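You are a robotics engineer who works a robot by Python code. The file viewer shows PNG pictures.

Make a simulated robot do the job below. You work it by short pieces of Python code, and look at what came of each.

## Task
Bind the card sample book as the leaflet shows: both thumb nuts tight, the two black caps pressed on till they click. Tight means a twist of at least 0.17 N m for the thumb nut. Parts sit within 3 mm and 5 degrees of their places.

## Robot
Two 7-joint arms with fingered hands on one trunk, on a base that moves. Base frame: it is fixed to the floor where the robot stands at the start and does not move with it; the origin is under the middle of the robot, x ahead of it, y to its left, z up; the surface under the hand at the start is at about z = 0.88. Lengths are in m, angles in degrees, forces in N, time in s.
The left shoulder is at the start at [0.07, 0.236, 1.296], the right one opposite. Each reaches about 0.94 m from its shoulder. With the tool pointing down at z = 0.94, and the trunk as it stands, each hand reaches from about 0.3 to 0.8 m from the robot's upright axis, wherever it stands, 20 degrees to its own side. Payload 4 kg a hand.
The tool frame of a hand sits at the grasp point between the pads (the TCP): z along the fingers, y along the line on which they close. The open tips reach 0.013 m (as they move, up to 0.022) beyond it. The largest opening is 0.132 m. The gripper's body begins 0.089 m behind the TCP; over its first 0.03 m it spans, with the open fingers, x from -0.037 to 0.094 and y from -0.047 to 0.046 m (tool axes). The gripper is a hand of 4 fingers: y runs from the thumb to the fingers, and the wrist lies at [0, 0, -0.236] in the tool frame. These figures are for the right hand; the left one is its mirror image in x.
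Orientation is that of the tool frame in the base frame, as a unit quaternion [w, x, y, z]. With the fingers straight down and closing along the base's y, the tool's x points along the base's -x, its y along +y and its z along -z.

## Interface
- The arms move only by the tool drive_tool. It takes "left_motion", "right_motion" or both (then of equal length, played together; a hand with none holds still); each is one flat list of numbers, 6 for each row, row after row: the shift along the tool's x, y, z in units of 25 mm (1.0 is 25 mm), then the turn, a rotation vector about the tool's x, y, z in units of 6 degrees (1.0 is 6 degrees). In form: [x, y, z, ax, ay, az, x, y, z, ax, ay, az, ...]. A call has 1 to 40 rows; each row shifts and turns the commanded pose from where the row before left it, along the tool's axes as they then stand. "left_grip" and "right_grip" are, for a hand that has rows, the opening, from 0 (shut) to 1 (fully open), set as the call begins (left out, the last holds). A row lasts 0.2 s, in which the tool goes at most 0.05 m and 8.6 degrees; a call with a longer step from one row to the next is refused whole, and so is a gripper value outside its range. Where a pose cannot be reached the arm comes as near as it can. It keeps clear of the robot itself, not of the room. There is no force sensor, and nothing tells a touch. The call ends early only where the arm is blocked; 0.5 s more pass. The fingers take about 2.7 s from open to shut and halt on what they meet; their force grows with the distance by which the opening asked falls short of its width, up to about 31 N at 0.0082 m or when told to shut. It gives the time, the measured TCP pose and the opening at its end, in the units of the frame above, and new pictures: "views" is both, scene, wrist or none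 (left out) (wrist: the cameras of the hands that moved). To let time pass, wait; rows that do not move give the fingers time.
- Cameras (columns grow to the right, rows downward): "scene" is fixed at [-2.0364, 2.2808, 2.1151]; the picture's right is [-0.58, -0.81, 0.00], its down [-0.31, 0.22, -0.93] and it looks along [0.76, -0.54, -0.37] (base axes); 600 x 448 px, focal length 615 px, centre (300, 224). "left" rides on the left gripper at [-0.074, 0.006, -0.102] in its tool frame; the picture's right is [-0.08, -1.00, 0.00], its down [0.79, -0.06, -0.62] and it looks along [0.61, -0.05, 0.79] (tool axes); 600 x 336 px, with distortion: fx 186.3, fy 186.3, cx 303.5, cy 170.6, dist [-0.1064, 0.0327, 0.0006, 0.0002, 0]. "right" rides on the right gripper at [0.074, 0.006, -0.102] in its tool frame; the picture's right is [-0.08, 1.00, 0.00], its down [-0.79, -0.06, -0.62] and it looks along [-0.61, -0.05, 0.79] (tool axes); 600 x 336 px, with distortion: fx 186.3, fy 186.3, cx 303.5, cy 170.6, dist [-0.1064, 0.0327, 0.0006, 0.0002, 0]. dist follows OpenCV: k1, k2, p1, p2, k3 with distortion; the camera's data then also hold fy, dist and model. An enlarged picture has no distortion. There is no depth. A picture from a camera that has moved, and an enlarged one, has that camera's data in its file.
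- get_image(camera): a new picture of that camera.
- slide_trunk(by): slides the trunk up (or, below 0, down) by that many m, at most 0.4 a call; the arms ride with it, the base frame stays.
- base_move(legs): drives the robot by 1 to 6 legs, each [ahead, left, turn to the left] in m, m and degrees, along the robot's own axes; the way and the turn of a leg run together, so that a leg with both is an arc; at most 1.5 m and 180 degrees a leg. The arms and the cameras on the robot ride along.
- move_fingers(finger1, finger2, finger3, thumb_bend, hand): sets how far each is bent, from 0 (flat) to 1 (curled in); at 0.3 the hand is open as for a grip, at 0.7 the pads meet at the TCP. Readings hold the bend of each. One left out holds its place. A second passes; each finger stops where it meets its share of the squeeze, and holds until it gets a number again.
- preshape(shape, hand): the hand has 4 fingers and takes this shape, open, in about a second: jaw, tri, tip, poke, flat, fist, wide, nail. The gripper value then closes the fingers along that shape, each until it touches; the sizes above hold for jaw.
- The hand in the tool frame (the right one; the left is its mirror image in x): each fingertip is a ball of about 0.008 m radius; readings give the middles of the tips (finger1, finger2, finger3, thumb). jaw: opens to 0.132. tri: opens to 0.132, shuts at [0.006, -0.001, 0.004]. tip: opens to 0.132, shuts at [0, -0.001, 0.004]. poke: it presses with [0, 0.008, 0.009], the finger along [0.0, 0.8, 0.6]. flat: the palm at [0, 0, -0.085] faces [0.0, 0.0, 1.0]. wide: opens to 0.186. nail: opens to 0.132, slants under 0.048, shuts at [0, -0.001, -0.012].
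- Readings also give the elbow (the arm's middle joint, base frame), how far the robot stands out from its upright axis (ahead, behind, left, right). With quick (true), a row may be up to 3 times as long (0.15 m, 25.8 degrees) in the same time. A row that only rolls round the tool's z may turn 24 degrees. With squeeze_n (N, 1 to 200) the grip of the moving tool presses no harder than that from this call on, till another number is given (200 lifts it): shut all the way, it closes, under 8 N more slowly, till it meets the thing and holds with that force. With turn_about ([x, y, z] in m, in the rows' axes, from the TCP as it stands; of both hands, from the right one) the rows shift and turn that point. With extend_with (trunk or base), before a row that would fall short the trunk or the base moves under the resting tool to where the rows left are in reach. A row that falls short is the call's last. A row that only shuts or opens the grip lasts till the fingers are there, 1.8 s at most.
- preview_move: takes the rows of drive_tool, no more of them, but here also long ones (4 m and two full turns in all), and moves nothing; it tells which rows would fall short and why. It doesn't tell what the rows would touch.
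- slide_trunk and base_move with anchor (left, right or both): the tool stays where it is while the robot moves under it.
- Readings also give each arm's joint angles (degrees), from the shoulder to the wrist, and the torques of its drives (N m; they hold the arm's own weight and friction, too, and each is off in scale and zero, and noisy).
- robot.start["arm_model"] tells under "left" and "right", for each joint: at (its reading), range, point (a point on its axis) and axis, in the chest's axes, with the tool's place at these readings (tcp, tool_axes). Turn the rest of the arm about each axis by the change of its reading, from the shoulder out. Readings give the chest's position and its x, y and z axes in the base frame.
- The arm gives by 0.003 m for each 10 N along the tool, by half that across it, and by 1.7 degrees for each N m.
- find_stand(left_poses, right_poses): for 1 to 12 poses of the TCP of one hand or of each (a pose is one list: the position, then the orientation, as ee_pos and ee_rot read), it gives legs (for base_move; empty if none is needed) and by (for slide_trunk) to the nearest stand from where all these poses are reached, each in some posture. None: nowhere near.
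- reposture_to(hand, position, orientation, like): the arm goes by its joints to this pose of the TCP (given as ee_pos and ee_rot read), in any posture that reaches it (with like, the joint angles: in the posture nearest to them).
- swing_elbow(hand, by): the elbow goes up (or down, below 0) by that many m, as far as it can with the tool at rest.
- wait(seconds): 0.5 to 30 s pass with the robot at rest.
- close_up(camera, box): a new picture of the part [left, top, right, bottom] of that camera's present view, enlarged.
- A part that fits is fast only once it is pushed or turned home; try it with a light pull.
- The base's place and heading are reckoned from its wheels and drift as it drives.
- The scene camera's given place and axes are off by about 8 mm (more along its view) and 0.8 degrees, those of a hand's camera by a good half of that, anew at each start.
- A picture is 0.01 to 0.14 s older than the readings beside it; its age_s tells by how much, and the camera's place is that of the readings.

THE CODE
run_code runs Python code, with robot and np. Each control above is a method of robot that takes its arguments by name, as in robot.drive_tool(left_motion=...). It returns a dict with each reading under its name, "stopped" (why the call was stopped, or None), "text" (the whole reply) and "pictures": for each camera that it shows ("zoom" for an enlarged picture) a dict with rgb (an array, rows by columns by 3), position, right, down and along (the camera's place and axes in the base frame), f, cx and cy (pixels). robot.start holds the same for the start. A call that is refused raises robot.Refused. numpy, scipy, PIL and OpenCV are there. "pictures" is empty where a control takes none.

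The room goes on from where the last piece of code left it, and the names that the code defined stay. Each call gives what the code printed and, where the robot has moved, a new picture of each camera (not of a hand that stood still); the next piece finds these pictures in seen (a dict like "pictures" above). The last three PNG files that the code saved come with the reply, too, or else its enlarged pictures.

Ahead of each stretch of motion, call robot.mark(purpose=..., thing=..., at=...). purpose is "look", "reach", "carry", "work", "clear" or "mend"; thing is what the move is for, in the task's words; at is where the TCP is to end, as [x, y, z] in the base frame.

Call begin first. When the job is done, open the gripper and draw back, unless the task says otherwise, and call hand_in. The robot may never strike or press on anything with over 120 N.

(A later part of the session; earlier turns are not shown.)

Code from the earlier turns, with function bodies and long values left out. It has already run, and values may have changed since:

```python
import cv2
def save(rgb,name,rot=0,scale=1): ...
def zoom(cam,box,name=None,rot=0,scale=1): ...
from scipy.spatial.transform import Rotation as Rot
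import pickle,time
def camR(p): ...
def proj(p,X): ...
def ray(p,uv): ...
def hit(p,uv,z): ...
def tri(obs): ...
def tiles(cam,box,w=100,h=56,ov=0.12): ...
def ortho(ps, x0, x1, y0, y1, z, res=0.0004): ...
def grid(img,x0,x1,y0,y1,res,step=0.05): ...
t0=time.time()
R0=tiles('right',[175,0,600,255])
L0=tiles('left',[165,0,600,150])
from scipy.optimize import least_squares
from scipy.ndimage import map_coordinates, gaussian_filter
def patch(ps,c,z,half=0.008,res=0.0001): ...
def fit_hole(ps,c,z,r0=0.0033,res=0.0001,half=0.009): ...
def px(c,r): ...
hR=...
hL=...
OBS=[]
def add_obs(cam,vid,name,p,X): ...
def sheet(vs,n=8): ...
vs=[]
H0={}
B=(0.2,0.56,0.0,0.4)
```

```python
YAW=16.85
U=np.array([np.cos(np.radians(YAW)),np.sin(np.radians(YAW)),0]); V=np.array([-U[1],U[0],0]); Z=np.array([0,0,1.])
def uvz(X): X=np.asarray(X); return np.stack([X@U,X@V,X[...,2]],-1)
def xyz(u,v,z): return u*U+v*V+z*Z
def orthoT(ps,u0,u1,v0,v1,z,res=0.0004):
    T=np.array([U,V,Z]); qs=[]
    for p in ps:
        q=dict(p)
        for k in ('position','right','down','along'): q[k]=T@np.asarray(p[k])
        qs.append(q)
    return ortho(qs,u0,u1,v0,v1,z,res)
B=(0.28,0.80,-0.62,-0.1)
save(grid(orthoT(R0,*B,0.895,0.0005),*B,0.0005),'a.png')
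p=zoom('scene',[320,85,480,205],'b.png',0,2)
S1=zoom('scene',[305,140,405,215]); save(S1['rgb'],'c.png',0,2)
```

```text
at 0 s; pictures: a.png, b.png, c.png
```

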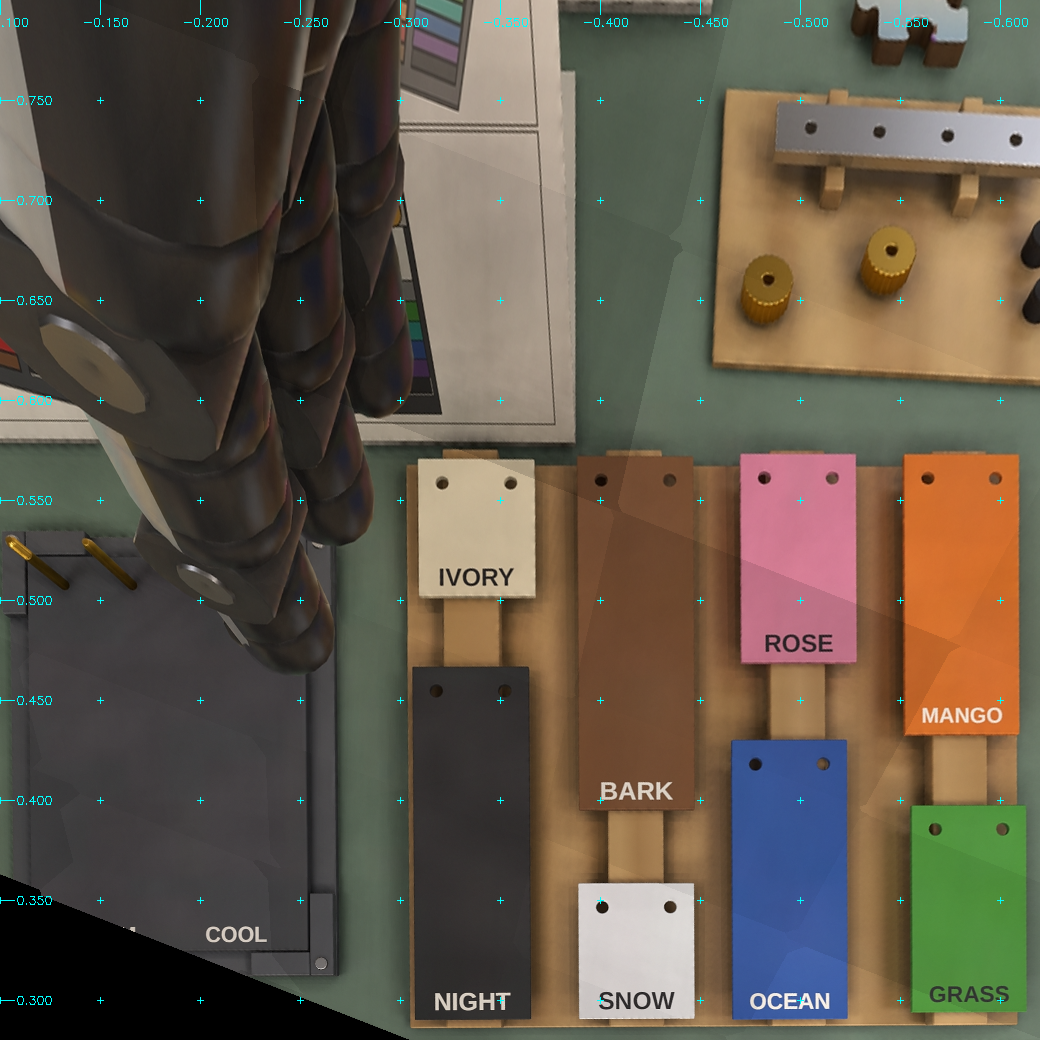

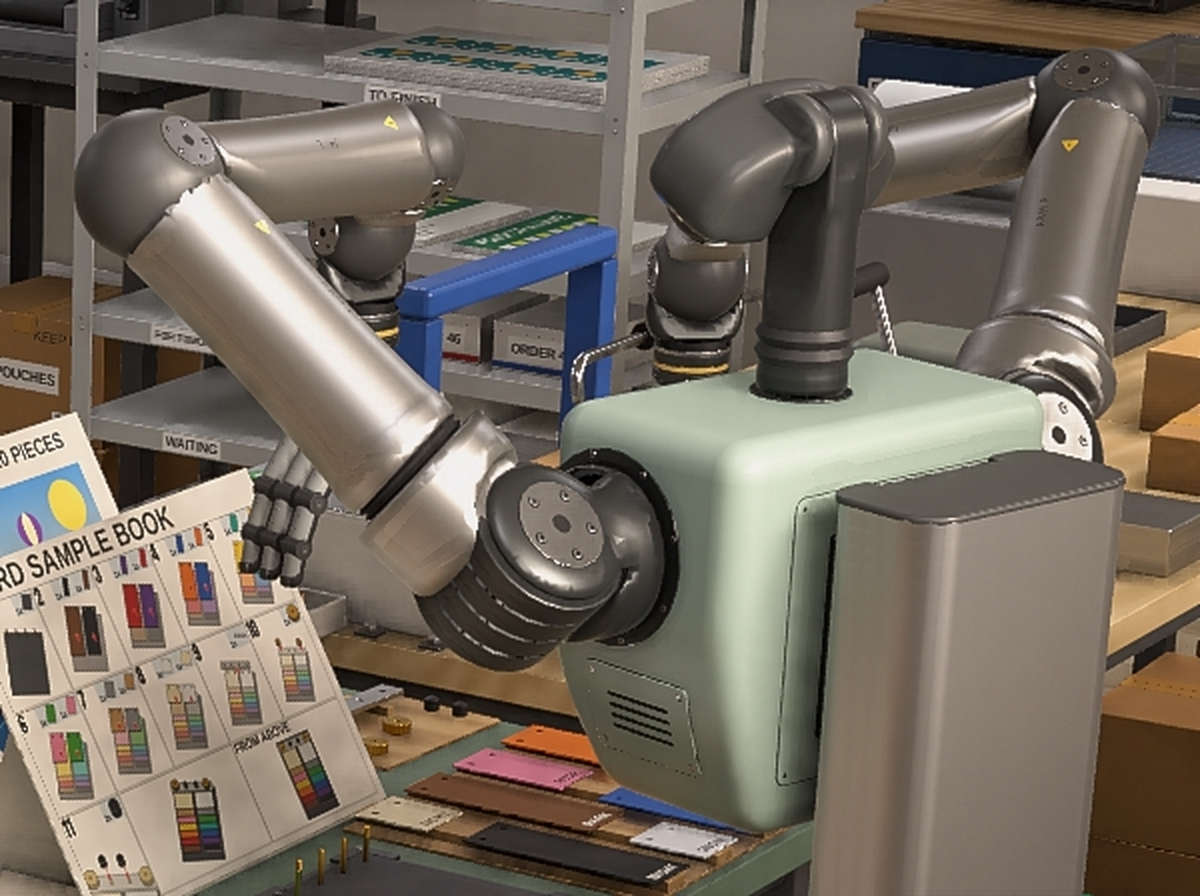

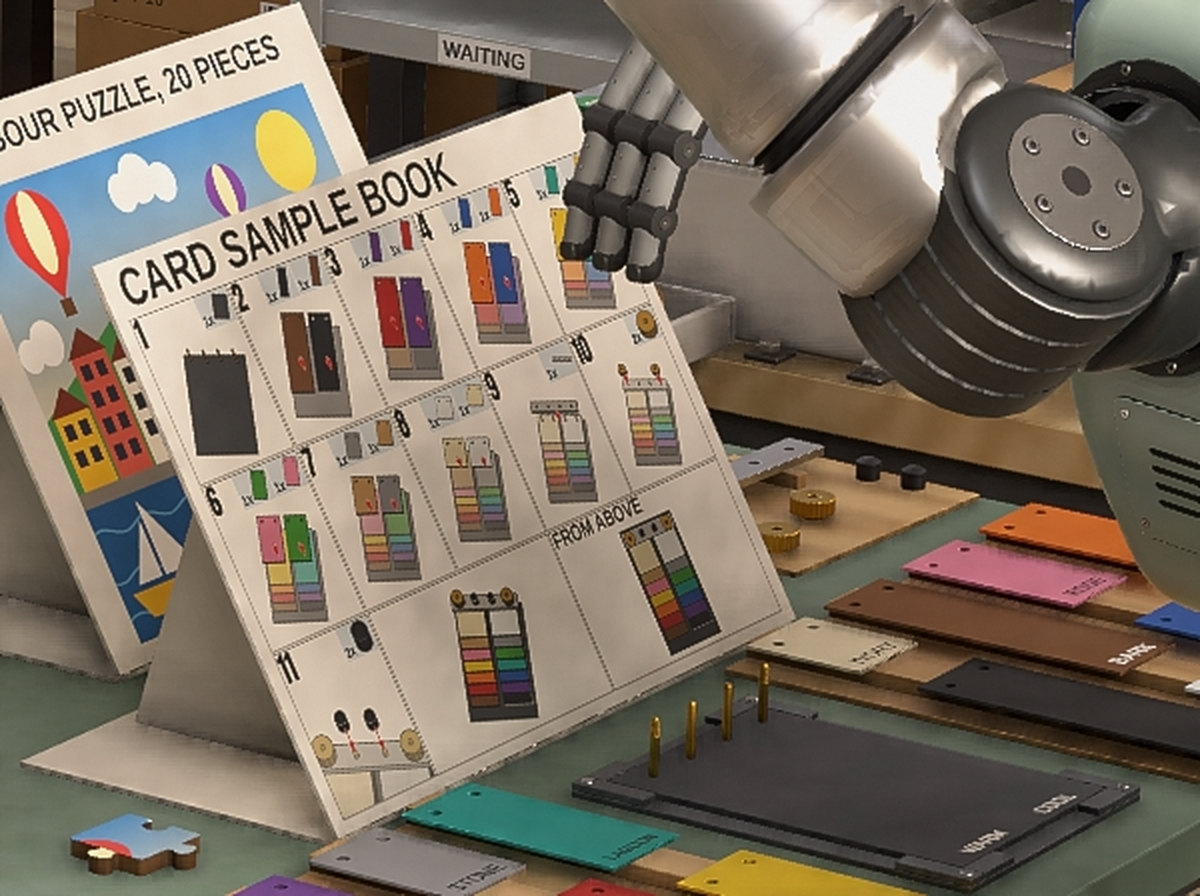

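```python
def hitplane(p,uv,n,c):
    d=ray(p,uv);o=np.asarray(p['position']);return o+d*((c-o@n)/(d@n))
a=hit(S1,np.array([336,836])/2,0.884); b=hitplane(S1,np.array([94,265])/2,V,a@V)
c=hit(S1,np.array([796,620])/2,0.884); d=hitplane(S1,np.array([572,95])/2,V,c@V)
print(uvz(a),uvz(b),uvz(c),uvz(d))
for base,top in (((655,775),(656,717)),((691,757),(692,700)),((727,739),(728,682)),((763,721),(764,663))):
    e=hit(S1,np.array(base)/2,0.890); f=hitplane(S1,np.array(top)/2,V,e@V); print(uvz(e).round(4),uvz(f).round(4))
def q2R(q): return Rot.from_quat([q[1],q[2],q[3],q[0]]).as_matrix()
def R2q(R): q=Rot.from_matrix(R).as_quat(); return [q[3],q[0],q[1],q[2]]
RD=np.diag([-1.,1,-1])
def Rz(a): return Rot.from_euler('z',a,degrees=True).as_matrix()
def down(yaw): return Rz(yaw)@RD
ST=robot.start
CMD={h:[np.array(ST[h+'_ee_pos'],float),q2R(ST[h+'_ee_rot'])] for h in('left','right')}
def rows_from(p0,R0,poses):
    out=[];p,R=p0,R0
    for P,Q in poses:
        out+=list(R.T@(P-p)/0.025)+list(np.degrees(Rot.from_matrix(R.T@Q).as_rotvec())/6); p,R=P,Q
    return [float(x) for x in out]
def ease(n,ramp=0.3):
    t=(np.arange(n)+0.5)/n; v=np.minimum(1,np.minimum(t,1-t)/ramp); s=np.cumsum(v); return s/s[-1]
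def line(h,P,Q=None,turn=None,n=None,vmax=0.035,wmax=8.0):
    p0,R0=CMD[h]; P=np.asarray(P,float)
    w=np.radians(turn)*Z if turn is not None else (Rot.from_matrix(Q@R0.T).as_rotvec() if Q is not None else np.zeros(3))
    if n is None:
        n=1
        while True:
            m=np.diff(np.r_[0,ease(n)]).max()
            if m*np.linalg.norm(P-p0)<=vmax and m*np.degrees(np.linalg.norm(w))<=wmax: break
            n+=1
    return [(p0+s*(P-p0),Rot.from_rotvec(s*w).as_matrix()@R0) for s in ease(n)]
pr=line('right',xyz(0.40,-0.335,1.03),turn=180+YAW)
pl=line('left',xyz(0.475,0.157,1.05),turn=YAW,n=len(pr))
print(len(pr))
r=robot.preview_move(right_motion=rows_from(*CMD['right'],pr),left_motion=rows_from(*CMD['left'],pl)); print(r['text'])
```

```text
[0.55691496 0.0800999  0.884     ] [0.70209025 0.0800999  1.13847344] [ 0.54949343 -0.32196081  0.884     ] [ 0.69601532 -0.32196081  1.13689099]
[ 0.4738 -0.0691  0.89  ] [ 0.4745 -0.0691  0.9195]
[ 0.4737 -0.1011  0.89  ] [ 0.4744 -0.1011  0.9192]
[ 0.4735 -0.1336  0.89  ] [ 0.4743 -0.1336  0.9193]
[ 0.4733 -0.1665  0.89  ] [ 0.4742 -0.1665  0.92  ]
36
every row is in reach
left fingertips at the last pose, as now bent (base frame): [[0.407, 0.366, 1.046], [0.385, 0.359, 1.046], [0.363, 0.352, 1.046], [0.429, 0.216, 1.047]]
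right fingertips at the last pose, as now bent (base frame): [[0.521, -0.268, 1.026], [0.499, -0.274, 1.026], [0.477, -0.281, 1.026], [0.456, -0.132, 1.026]]
at 0 s; pictures: scene
```

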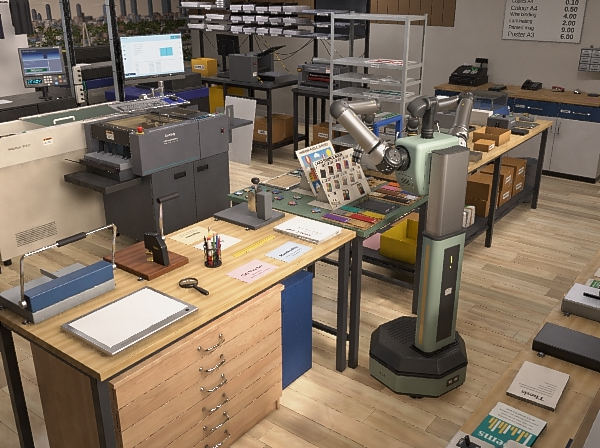

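```python
LAST={}
def drive(right=None,left=None,rg=None,lg=None,views='none',**kw):
    a={}
    n=max(len(right or []),len(left or []))
    for h,ps,g in(('right',right,rg),('left',left,lg)):
        if ps:
            ps=list(ps)+[ps[-1]]*(n-len(ps))
            a[h+'_motion']=rows_from(*CMD[h],ps)
            if g is not None: a[h+'_grip']=float(g)
    if views!='none': a['views']=views
    r=robot.drive_tool(**a,**kw)
    for h,ps in(('right',right),('left',left)):
        if ps: CMD[h]=[ps[-1][0].copy(),ps[-1][1].copy()]
    LAST.update(r)
    if r['stopped']: print('STOPPED',r['stopped'])
    return r
def pose(h,r=None):
    r=r or LAST; return np.array(r[h+'_ee_pos'],float),q2R(r[h+'_ee_rot'])
def status(h,r=None):
    r=r or LAST; p,R=pose(h,r)
    print(h,'t',r['time'],'uvz',uvz(p).round(4),'err mm',(uvz(p-CMD[h][0])*1000).round(1),'rot err',uvz(np.degrees(Rot.from_matrix(R@CMD[h][1].T).as_rotvec())).round(2),'w',r[h+'_gripper_width'])
    print('  tips',r[h+'_fingertips'],'q',r[h+'_joint angles'],'tq',r[h+'_joint torques'])
robot.mark(purpose='reach',thing='NIGHT card',at=list(xyz(0.40,-0.335,1.02)))
pr=line('right',xyz(0.40,-0.335,1.02),turn=180+YAW)
pl=line('left',xyz(0.495,0.140,1.08),turn=YAW,n=len(pr))
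r=drive(pr,pl,rg=0.53,lg=0.53)
status('right');status('left')
```

```text
right t 8.2 uvz [ 0.3981 -0.3336  1.0203] err mm [-1.9  1.4  0.3] rot err [-0.08  0.26 -0.41] w 0.0693
  tips [[0.0227, 0.0432, 0.0046], [0.0, 0.0432, 0.0047], [-0.0225, 0.0436, 0.0049], [0.0009, -0.044, 0.0038]] q [-51.3, 146.5, 45.2, 117.3, -57.6, 18.8, -120.0] tq [16.81, 2.43, 7.67, -2.65, 0.09, -0.06, -0.13]
left t 8.2 uvz [0.4942 0.1406 1.0824] err mm [-0.8  0.6  2.4] rot err [0.16 0.34 0.06] w 0.0697
  tips [[-0.0235, 0.0436, 0.0051], [0.0002, 0.0435, 0.0053], [0.0226, 0.0439, 0.0047], [-0.0003, -0.0443, 0.0045]] q [137.2, 51.4, -129.6, 125.8, -73.7, 22.2, -95.6] tq [13.31, -7.04, 6.49, -2.65, 0.06, 0.06, -0.17]
at 8 s; pictures: scene, right, left
```

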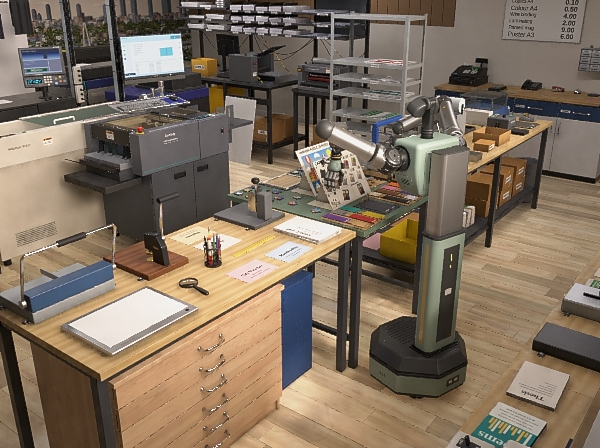

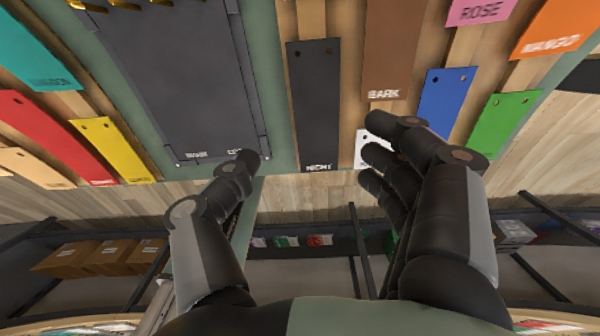

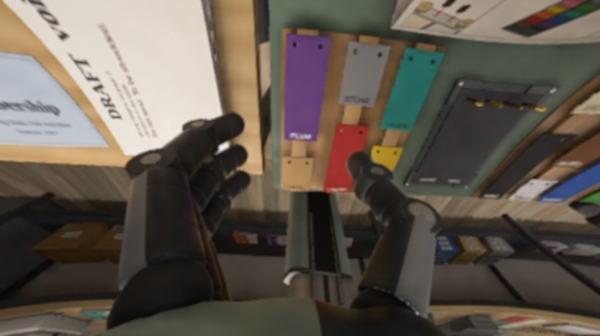

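```python
CAM={}
def full(cam):
    p=robot.get_image(camera=cam)['pictures'][cam]; CAM[cam]=p; return p
def zoom_at(cam,X,w=100,h=56,name=None,scale=2):
    uv=proj(CAM[cam],X); H,W=CAM[cam]['rgb'].shape[:2]
    l=int(np.clip(round(uv[0]-w/2),0,W-w)); t=int(np.clip(round(uv[1]-h/2),0,H-h))
    return zoom(cam,[l,t,l+w,t+h],name,0,scale)
for cam in('right','left'):
    p=full(cam); P,R=pose(cam); print(cam,R.T@(p['position']-P),(R.T@camR(p).T).T.round(4))
    P,R=pose(cam,ST); p=ST['pictures'][cam]; print(cam,R.T@(p['position']-P),(R.T@camR(p).T).T.round(4))
HM={}
for (cam,nm,i),X in H0.items(): HM.setdefault(nm+str(i),[]).append(X)
HM={k:np.mean(v,0) for k,v in HM.items()}
HM['PLUM0']=np.array([0.484,0.311,0.895]);HM['PLUM1']=np.array([0.494,0.278,0.895])
R1=tiles('right',[60,0,560,175]); L1=tiles('left',[270,25,600,200])
B=(0.26,0.60,-0.64,0.2)
save(grid(orthoT(R1,*B,0.895,0.0007),*B,0.0007),'a.png')
save(grid(orthoT(L1,*B,0.895,0.0007),*B,0.0007),'b.png')
```

```text
right [ 0.0742284   0.00445061 -0.10242278] [[-7.550e-02  9.972e-01  3.000e-04]
 [-7.843e-01 -5.920e-02 -6.176e-01]
 [-6.159e-01 -4.680e-02  7.865e-01]]
right [ 0.0737      0.00790498 -0.1024844 ] [[-0.0791  0.9969  0.0013]
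 [-0.7853 -0.0615 -0.616 ]
 [-0.6141 -0.0497  0.7877]]
left [-0.07316319  0.00651417 -0.10033032] [[-7.490e-02 -9.972e-01 -8.000e-04]
 [ 7.848e-01 -5.840e-02 -6.170e-01]
 [ 6.152e-01 -4.690e-02  7.869e-01]]
left [-0.0728      0.00539739 -0.101311  ] [[-0.0769 -0.997   0.003 ]
 [ 0.784  -0.0623 -0.6177]
 [ 0.616  -0.0451  0.7865]]
at 8 s; pictures: a.png, b.png
```

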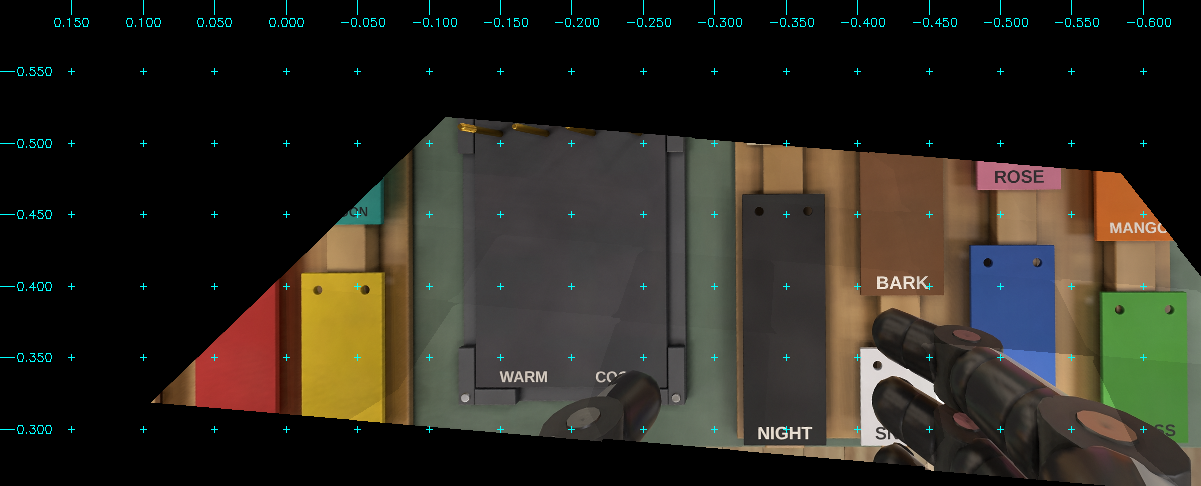

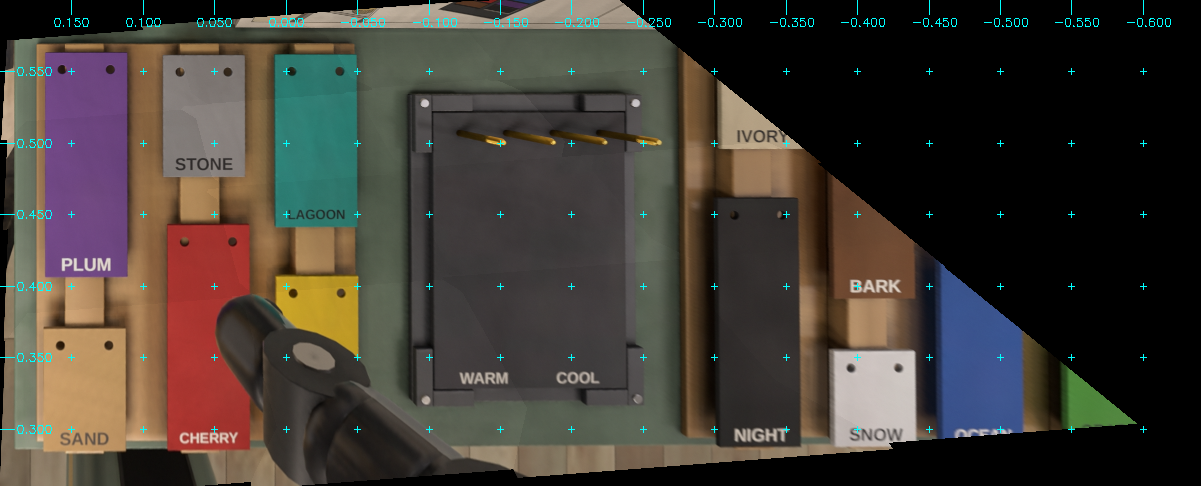

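```python
def pxT(c,r): return xyz(0.60-r*0.0007,0.2-c*0.0007,0)[:2]
hR1={'NIGHT':[(759,211),(807,211)],'LEMON':[(317,290),(365,290)],'OCEAN':[(988,262),(1037,262)],'GRASS':[(1119,310),(1169,310)],'SNOW':[(877,365),None]}
hL1={'PLUM':[(62,69),(110,69)],'STONE':[(180,72),(228,72)],'LAGOON':[(292,72),(340,72)],'CHERRY':[(184,241),(232,241)],'SAND':[(60,345),(108,345)],'LEMON':[(293,293),(341,293)],'NIGHT':[(734,215),(781,215)],'SNOW':[(851,368),(898,368)]}
vs=[]
for cam,ps,hh in (('right',R1,hR1),('left',L1,hL1)):
    for nm,l in hh.items():
        for i,q in enumerate(l):
            if q is None: continue
            X,d,e,v,p=fit_hole(ps,pxT(*q),0.895); vs.append(v)
            add_obs(cam,cam+'1',nm+str(i),p,X)
for i in (0,1):
    X,d,e,v,p=fit_hole(L0,HM['PLUM%d'%i],0.895); vs.append(v); add_obs('left','left0','PLUM%d'%i,p,X)
save(sheet(vs),'a.png')
MOUNT={'right':np.array([0.074,0.006,-0.102]),'left':np.array([-0.074,0.006,-0.102])}
VIEW={}
for cam in('right','left'):
    VIEW[cam+'0']=dict(read=pose(cam,ST),cmd=None); VIEW[cam+'1']=dict(read=pose(cam),cmd=[x.copy() for x in CMD[cam]])
CARDS=['NIGHT','BARK','PLUM','CHERRY','OCEAN','MANGO','LAGOON','LEMON','GRASS','ROSE','STONE','SAND','SNOW','IVORY']
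LEN={c:0.176-0.018*(i//2) for i,c in enumerate(CARDS)}
def ba(verbose=True,fix_s=None):
    vids=sorted({o['vid'] for o in OBS}); extra=sorted({o['name'] for o in OBS if o['name'][:-1] not in CARDS})
    def unpack(x):
        m={'right':x[0:6],'left':x[6:12]}; k=12
        vv={v:x[k+6*i:k+6*i+6] for i,v in enumerate(vids)}; k+=6*len(vids)
        z,s=x[k:k+2]; k+=2; P={}; C={}
        for c in CARDS:
            u,v,a=x[k:k+3]; k+=3; C[c]=(u,v,a)
            e=np.cos(a)*V-np.sin(a)*U
            P[c+'0']=xyz(u,v,z)+e*s/2; P[c+'1']=xyz(u,v,z)-e*s/2
        for n in extra: P[n]=x[k:k+3]; k+=3
        return m,vv,z,s,C,P
    x0=[0]*(12+6*len(vids))+[0.895,0.034]
    for c in CARDS:
        q=uvz((HM[c+'0']+HM[c+'1'])/2); x0+=[q[0],q[1],0]
    for n in extra: x0+=list(HM[n])
    def res(x):
        m,vv,z,s,C,P=unpack(x); out=[]; cache={}
        for o in OBS:
            if o['vid'] not in cache:
                a=m[o['cam']]; b=vv[o['vid']]
                cache[o['vid']]=(o['o']+o['R'].T@a[:3]+b[:3], Rot.from_rotvec(b[3:]).as_matrix()@o['R'].T@Rot.from_rotvec(a[3:]).as_matrix())
            O,Rw=cache[o['vid']]
            d=Rw.T@(P[o['name']]-O); d/=np.linalg.norm(d)
            out+=list((d-o['d'])/o.get('sig',0.0003))
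        for a in m.values(): out+=list(a[:3]/0.004)+list(a[3:]/np.radians(0.4))
        for b in vv.values(): out+=list(b[:3]/0.0007)+list(b[3:]/np.radians(0.1))
        out+=[C[c][2]/np.radians(1) for c in CARDS]
        if fix_s: out.append((s-fix_s)/0.00001)
        return np.array(out)
    sol=least_squares(res,np.array(x0,float),x_scale=0.001,loss='soft_l1',f_scale=2)
    m,vv,z,s,C,P=unpack(sol.x); cov=np.linalg.inv(sol.jac.T@sol.jac); sd=np.sqrt(np.diag(cov))
    if verbose:
        print('rms',np.sqrt(np.mean(sol.fun**2)),'z',z,'+-',sd[12+6*len(vids)],'s',s,'+-',sd[13+6*len(vids)])
        for k,a in m.items(): print(k,(a[:3]*1000).round(2),np.degrees(a[3:]).round(2))
        print('sd',(sd[:3]*1000).round(2),(sd[6:9]*1000).round(2))
        for k,b in vv.items(): print(k,(uvz(b[:3])*1000).round(2),uvz(np.degrees(b[3:])).round(2))
        for c in CARDS: print(c,np.round(C[c][:2],4),np.degrees(C[c][2]).round(2))
        for n in extra: print(n,uvz(P[n]).round(4))
    return dict(m=m,vv=vv,z=z,s=s,C=C,P=P)
SOL=ba()
```

```text
rms 0.3004820535059514 z 0.8932925477648951 +- 0.0030676802536120915 s 0.034061999522462826 +- 0.00012318288330241065
right [-3.51 -0.06  1.2 ] [ 0.07 -0.56 -0.22]
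left [ 2.12  0.28 -1.05] [0.35 0.4  0.07]
sd [0.58 1.88 2.3 ] [1.63 2.09 2.47]
left0 [-0.11  0.21  0.06] [-0.02  0.04  0.03]
left1 [ 0.18 -0.23 -0.03] [ 0.01 -0.06 -0.02]
right0 [-0.03 -0.03  0.14] [0.01 0.03 0.03]
right1 [-0.04  0.06 -0.17] [ 0.03  0.02 -0.03]
NIGHT [ 0.4522 -0.3421] 0.31
BARK [ 0.5573 -0.4245] 0.1
PLUM [0.5545 0.136 ] 0.17
CHERRY [0.4332 0.0493] 0.07
OCEAN [ 0.416  -0.5015] 0.16
MANGO [ 0.5591 -0.5882] 0.08
LAGOON [ 0.5537 -0.0268] 0.18
LEMON [ 0.3971 -0.0276] 0.22
GRASS [ 0.3834 -0.592 ] 0.15
ROSE [ 0.5588 -0.5061] 0.06
STONE [0.5529 0.0526] 0.21
SAND [0.3606 0.1366] 0.17
SNOW [ 0.3443 -0.4245] 0.17
IVORY [ 0.5555 -0.3453] 0.21
at 8 s; pictures: a.png
```

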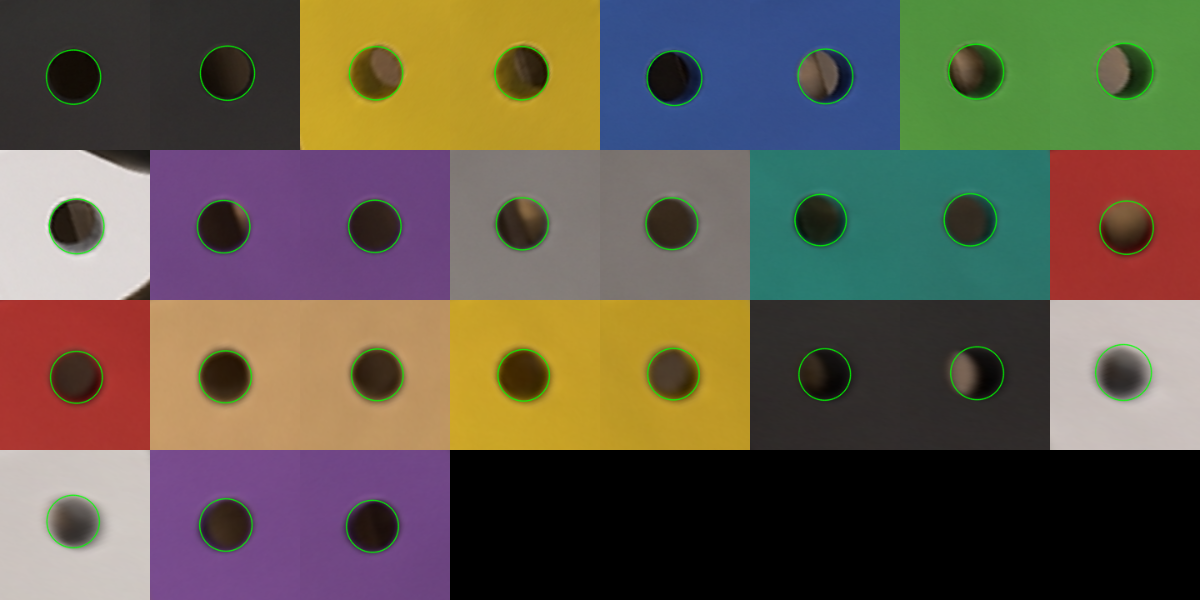

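```python
def nomR(cam):
    a=np.radians(38.0); b=np.radians(4.4)
    al=np.array([-np.sin(a)*np.cos(b),-np.sin(a)*np.sin(b),np.cos(a)]); ri=np.array([-np.sin(b),np.cos(b),0]); dn=np.cross(al,ri)
    M=np.array([ri,dn,al])
    if cam=='left': M=M*np.array([-1,1,1]); M[0]*=-1
    return M
print(nomR('right').round(4),nomR('left').round(4))
def tool_of(cam,p):
    R=camR(p).T@nomR(cam); u_,_,vt=np.linalg.svd(R); R=u_@vt
    return np.asarray(p['position'])-R@MOUNT[cam],R
def fix(cam,p,m=None):
    a=SOL['m'][cam] if m is None else m; q=dict(p); R=camR(p)
    q['position']=np.asarray(p['position'])+R.T@a[:3]; Rw=R.T@Rot.from_rotvec(a[3:]).as_matrix()
    q['right'],q['down'],q['along']=Rw.T; return q
def draw_sphere(img,p,C,r,scale=1,col=(0,255,0)):
    d=C-p['position'];L=np.linalg.norm(d);d/=L; a=np.cross(d,[1,0.3,0]);a/=np.linalg.norm(a);b=np.cross(d,a)
    t=np.linspace(0,2*np.pi,60)[:,None]; P=C-d*r*r/L+r*np.sqrt(1-(r/L)**2)*(a*np.cos(t)+b*np.sin(t))
    cv2.polylines(img,[np.round((proj(p,P)*scale-0.5)*16).astype(np.int32)],True,col,1,cv2.LINE_AA,4)
def up(p,s=2): return cv2.resize(np.asarray(p['rgb']).astype(np.uint8),None,fx=s,fy=s,interpolation=cv2.INTER_CUBIC)
def gam(im,g=0.6): return (255*(im/255.)**g).astype(np.uint8)
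out=[]
for cam in('right','left'):
    P,R=tool_of(cam,CAM[cam]); print(cam,uvz(P).round(4),uvz(np.degrees(Rot.from_matrix(R@CMD[cam][1].T).as_rotvec())).round(2))
    T=np.array(LAST[cam+'_fingertips']); row=[]
    for k,X in(('f',T[1]),('t',T[3])):
        p=zoom_at(cam,P+R@X,w=150,h=110); q=fix(cam,p); im=gam(up(p,1))
        for t in T: draw_sphere(im,q,P+R@t,0.008)
        row.append(cv2.resize(im,(600,int(600*im.shape[0]/im.shape[1]))))
    h=min(x.shape[0] for x in row); out.append(np.hstack([x[:h] for x in row]))
save(out[0],'a.png'); save(out[1],'b.png')
```

```text
[[-0.0767  0.9971  0.    ]
 [-0.7857 -0.0605 -0.6157]
 [-0.6138 -0.0472  0.788 ]] [[-0.0767 -0.9971 -0.    ]
 [ 0.7857 -0.0605 -0.6157]
 [ 0.6138 -0.0472  0.788 ]]
right [ 0.3981 -0.3321  1.0209] [-0.05  0.4  -0.34]
left [0.4931 0.1411 1.0809] [ 0.11  0.43 -0.05]
at 8 s; pictures: a.png, b.png
```

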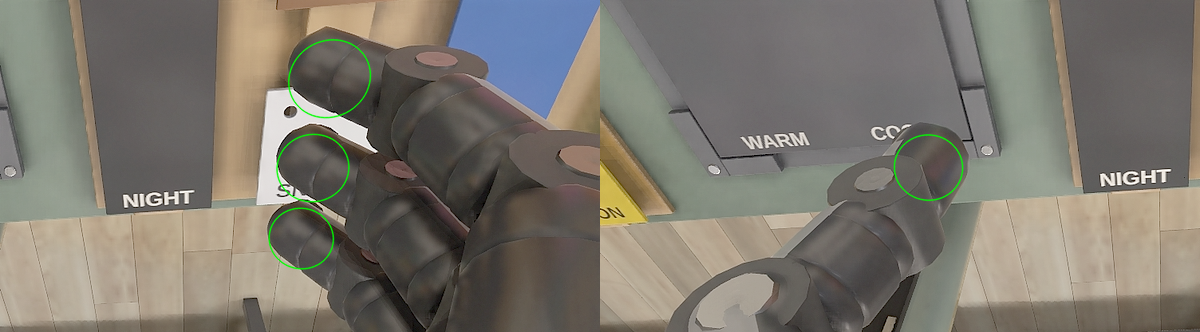

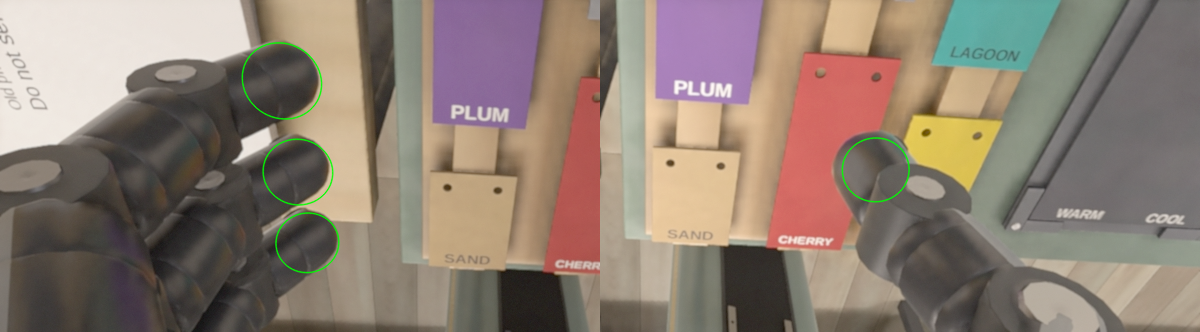

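```python
def shifted(cam,dz):
    a=SOL['m'][cam].copy(); a[:3]+=nomR(cam)@np.array([0,0,-dz]); return a
for cam,nm in(('right','a.png'),('left','b.png')):
    P,R=tool_of(cam,CAM[cam]); T=np.array([[0.023,0.0435,0.005],[0,0.0435,0.005],[-0.023,0.0435,0.005],[0,-0.0443,0.004]])
    if cam=='left': T[:,0]*=-1
    row=[]
    for X in (T[1],T[3]):
        p=zoom_at(cam,P+R@X,w=150,h=110); im=gam(up(p,2))
        q=fix(cam,p,shifted(cam,0.003))
        for t in T: draw_sphere(im,q,P+R@t,0.008,2)
        c=(proj(q,P+R@X)*2).astype(int); row.append(im[:,max(0,c[0]-300):max(0,c[0]-300)+600])
    h=min(x.shape[0] for x in row); save(np.hstack([x[:h] for x in row]),nm)
p=zoom('scene',[315,125,375,205],'c.png',0,2)
```

```text
at 8 s; pictures: a.png, b.png, c.png
```

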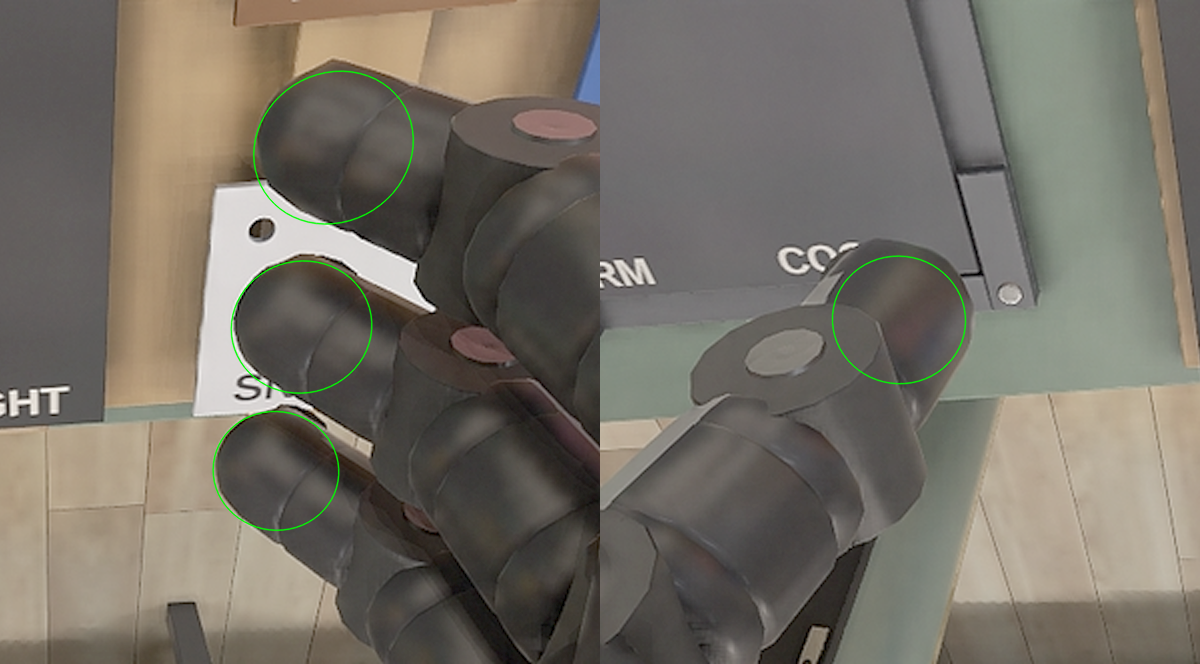

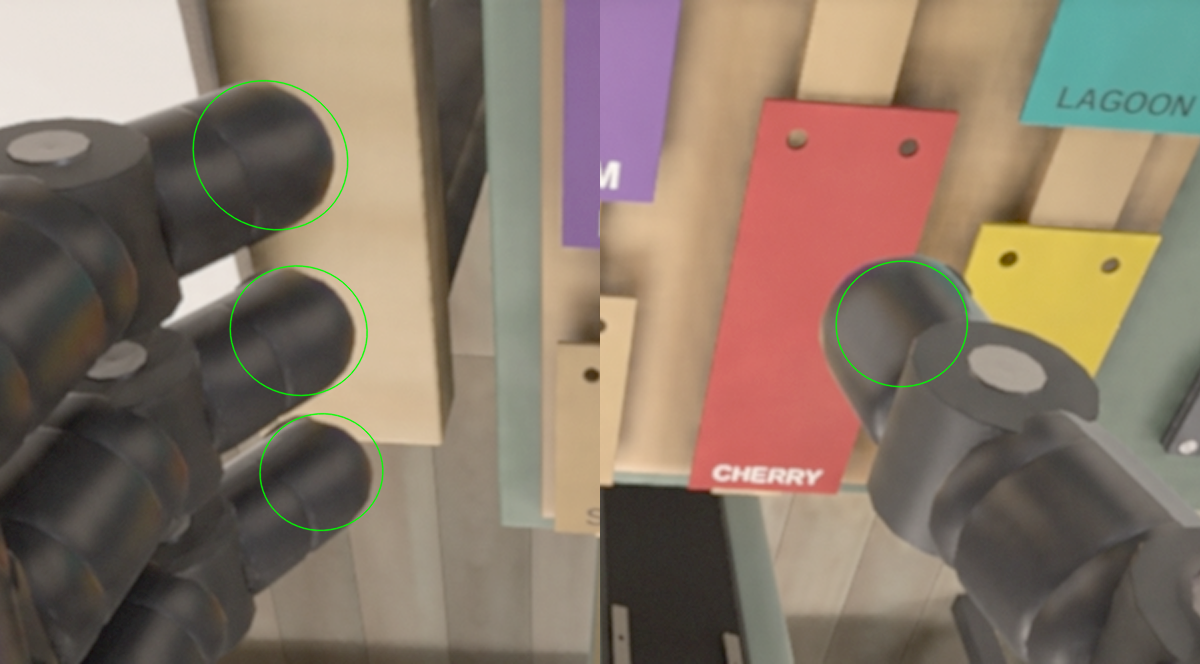

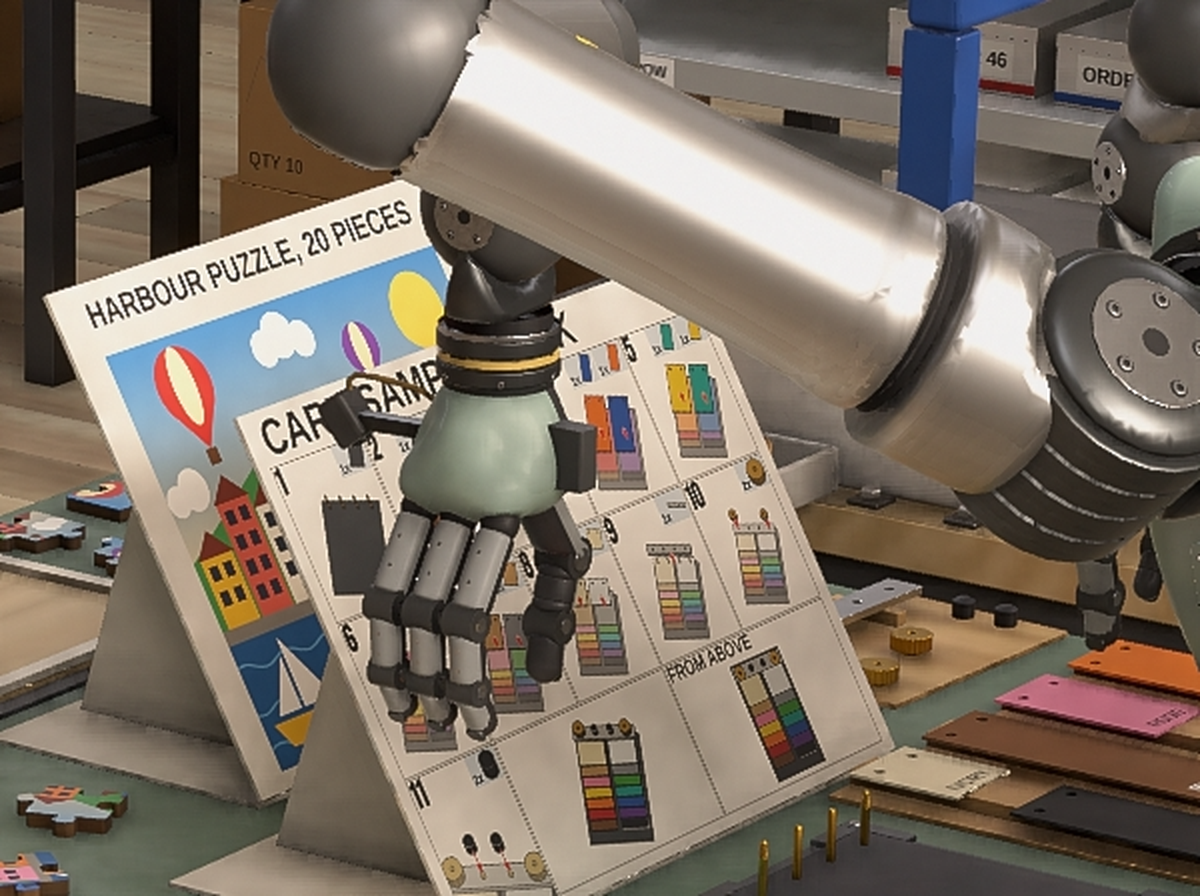

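```python
import inspect
src=inspect.getsource(ba) if False else None
ZC=0.8965
def shift_sol(S,dz):
    for cam in S['m']: S['m'][cam][:3]+=nomR(cam)@np.array([0,0,-dz])
    for k in S['P']: S['P'][k]=S['P'][k]+dz*Z
    S['z']+=dz
shift_sol(SOL,ZC-SOL['z'])
def vortho(ps,c,e1,e2,h1,h2,res=0.0001):
    # plane through c; picture right = e1, up = e2
    n=np.cross(e1,e2); T=np.array([e2,-e1,n]); qs=[]
    for p in ps:
        q=dict(p); q['position']=T@(np.asarray(p['position'])-c)
        for k in ('right','down','along'): q[k]=T@np.asarray(p[k])
        qs.append(q)
    return ortho(qs,-h2,h2-1e-9,-h1,h1-1e-9,0,res)
R0f=[fix('right',p) for p in R0]; L1f=[fix('left',p) for p in L1]; R1f=[fix('right',p) for p in R1]; L0f=[fix('left',p) for p in L0]
B=(0.30,0.55,-0.29,-0.09)
ims=[grid(gam(orthoT(ps,*B,0.890,0.0004),0.7),*B,0.0004) for ps in (R0f,R1f,L1f)]
save(np.hstack(ims),'a.png')
p=zoom('left',[465,85,555,125],'b.png',0,2)
p=zoom('scene',[355,192,385,214],'c.png',0,1.5)
```

```text
at 8 s; pictures: a.png, b.png, c.png
```

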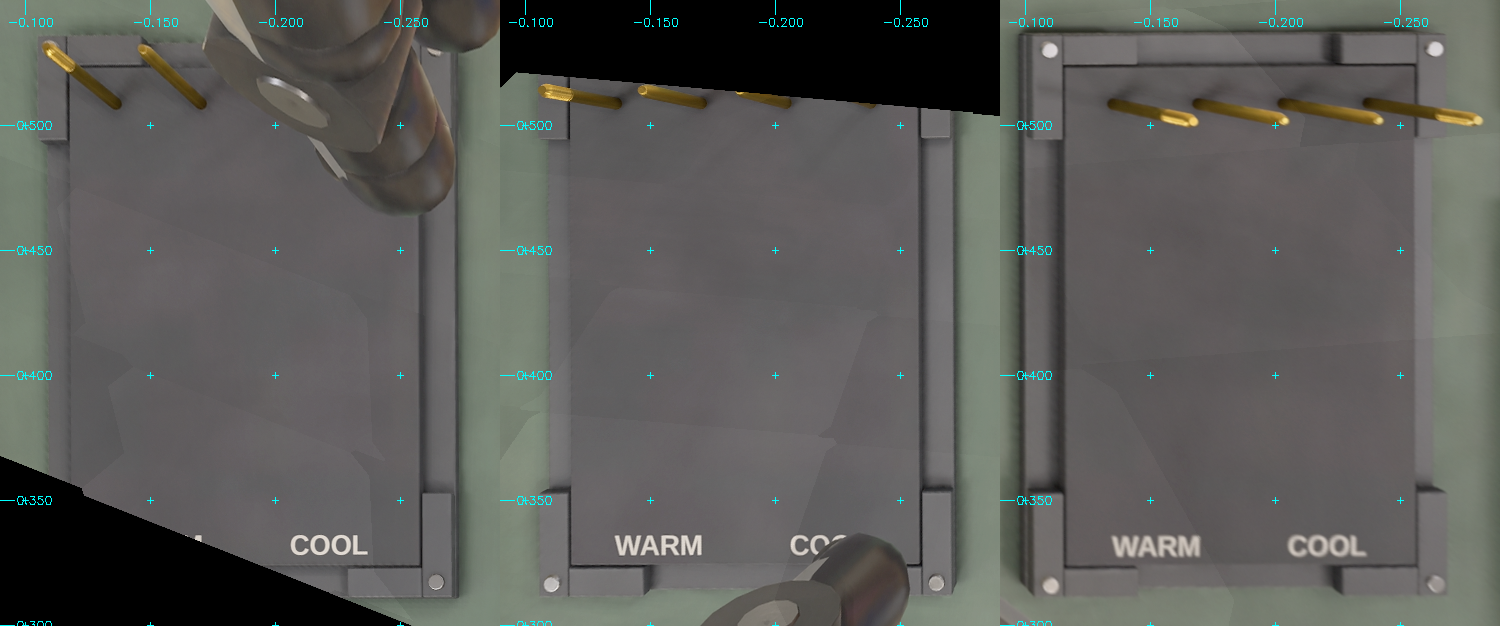

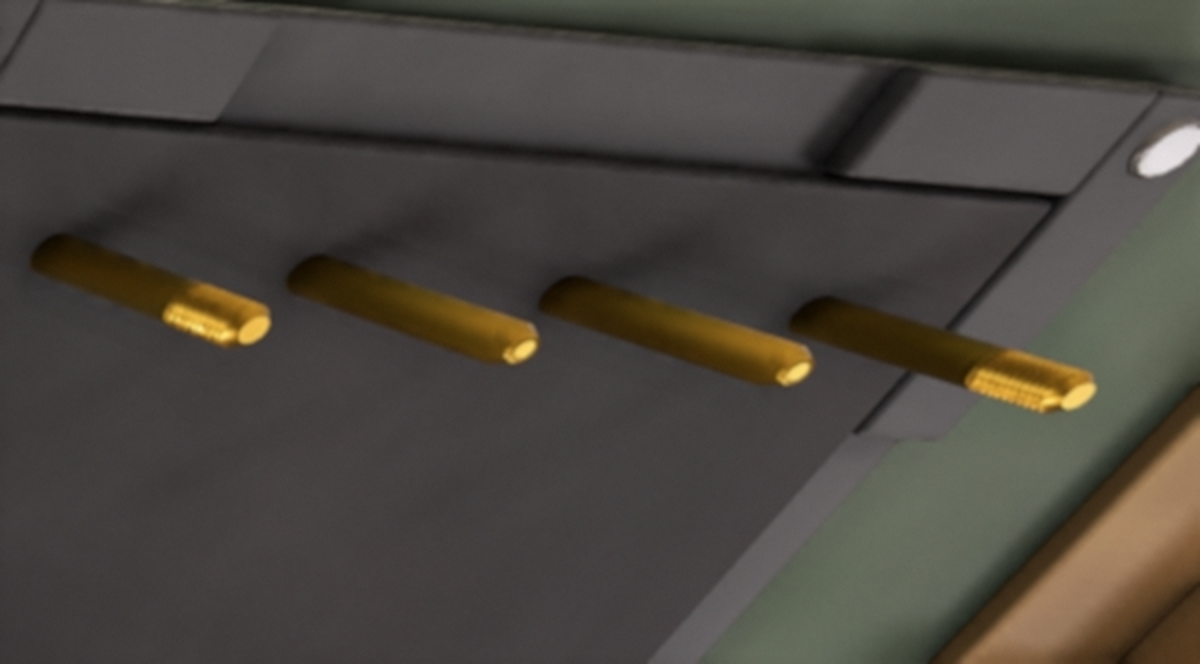

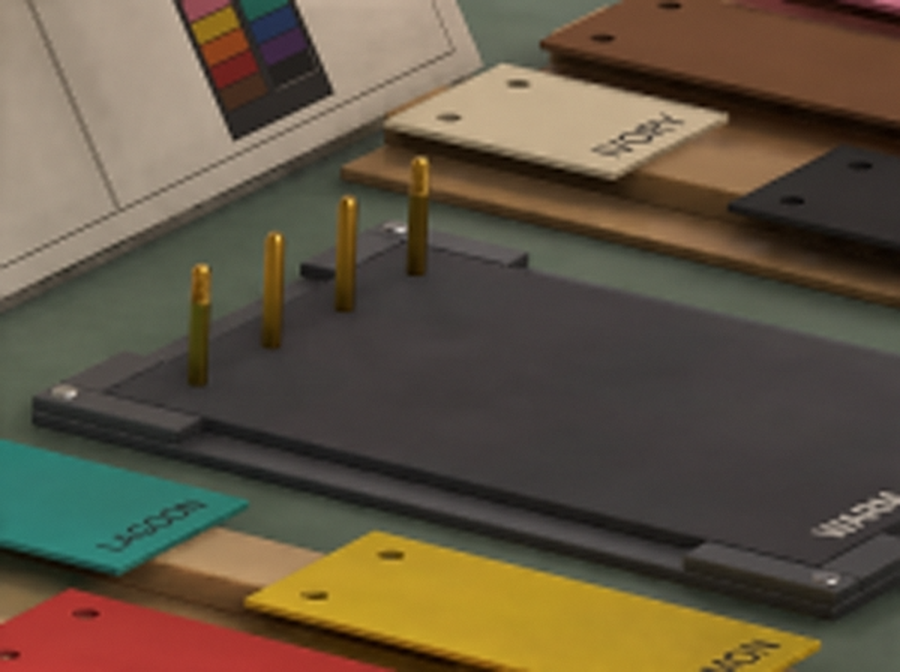

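```python
def strip(ps,z,u0=0.5085,vs=(-0.135,-0.169,-0.203,-0.237),half=0.0075,res=0.00005,g=1.0):
    out=[]
    for v in vs:
        B=(u0-half,u0+half-1e-9,v-half,v+half-1e-9); im=gam(orthoT(ps,*B,z,res),g).copy(); n=im.shape[0]
        for k in range(-7,8):
            c=int(n/2+k*0.001/res); L=12 if k==0 else 5
            cv2.line(im,(c,0),(c,L),(0,255,255),1); cv2.line(im,(0,c),(L,c),(0,255,255),1)
        cv2.drawMarker(im,(n//2,n//2),(255,0,0),cv2.MARKER_CROSS,9,1); out.append(im)
    return np.hstack(out)
save(np.vstack([strip(ps,0.921) for ps in (R0f,R1f,L1f)]),'a.png')
save(np.vstack([strip(ps,0.892,g=0.6) for ps in (R0f,R1f,L1f)]),'b.png')
```

```text
at 8 s; pictures: a.png, b.png
```

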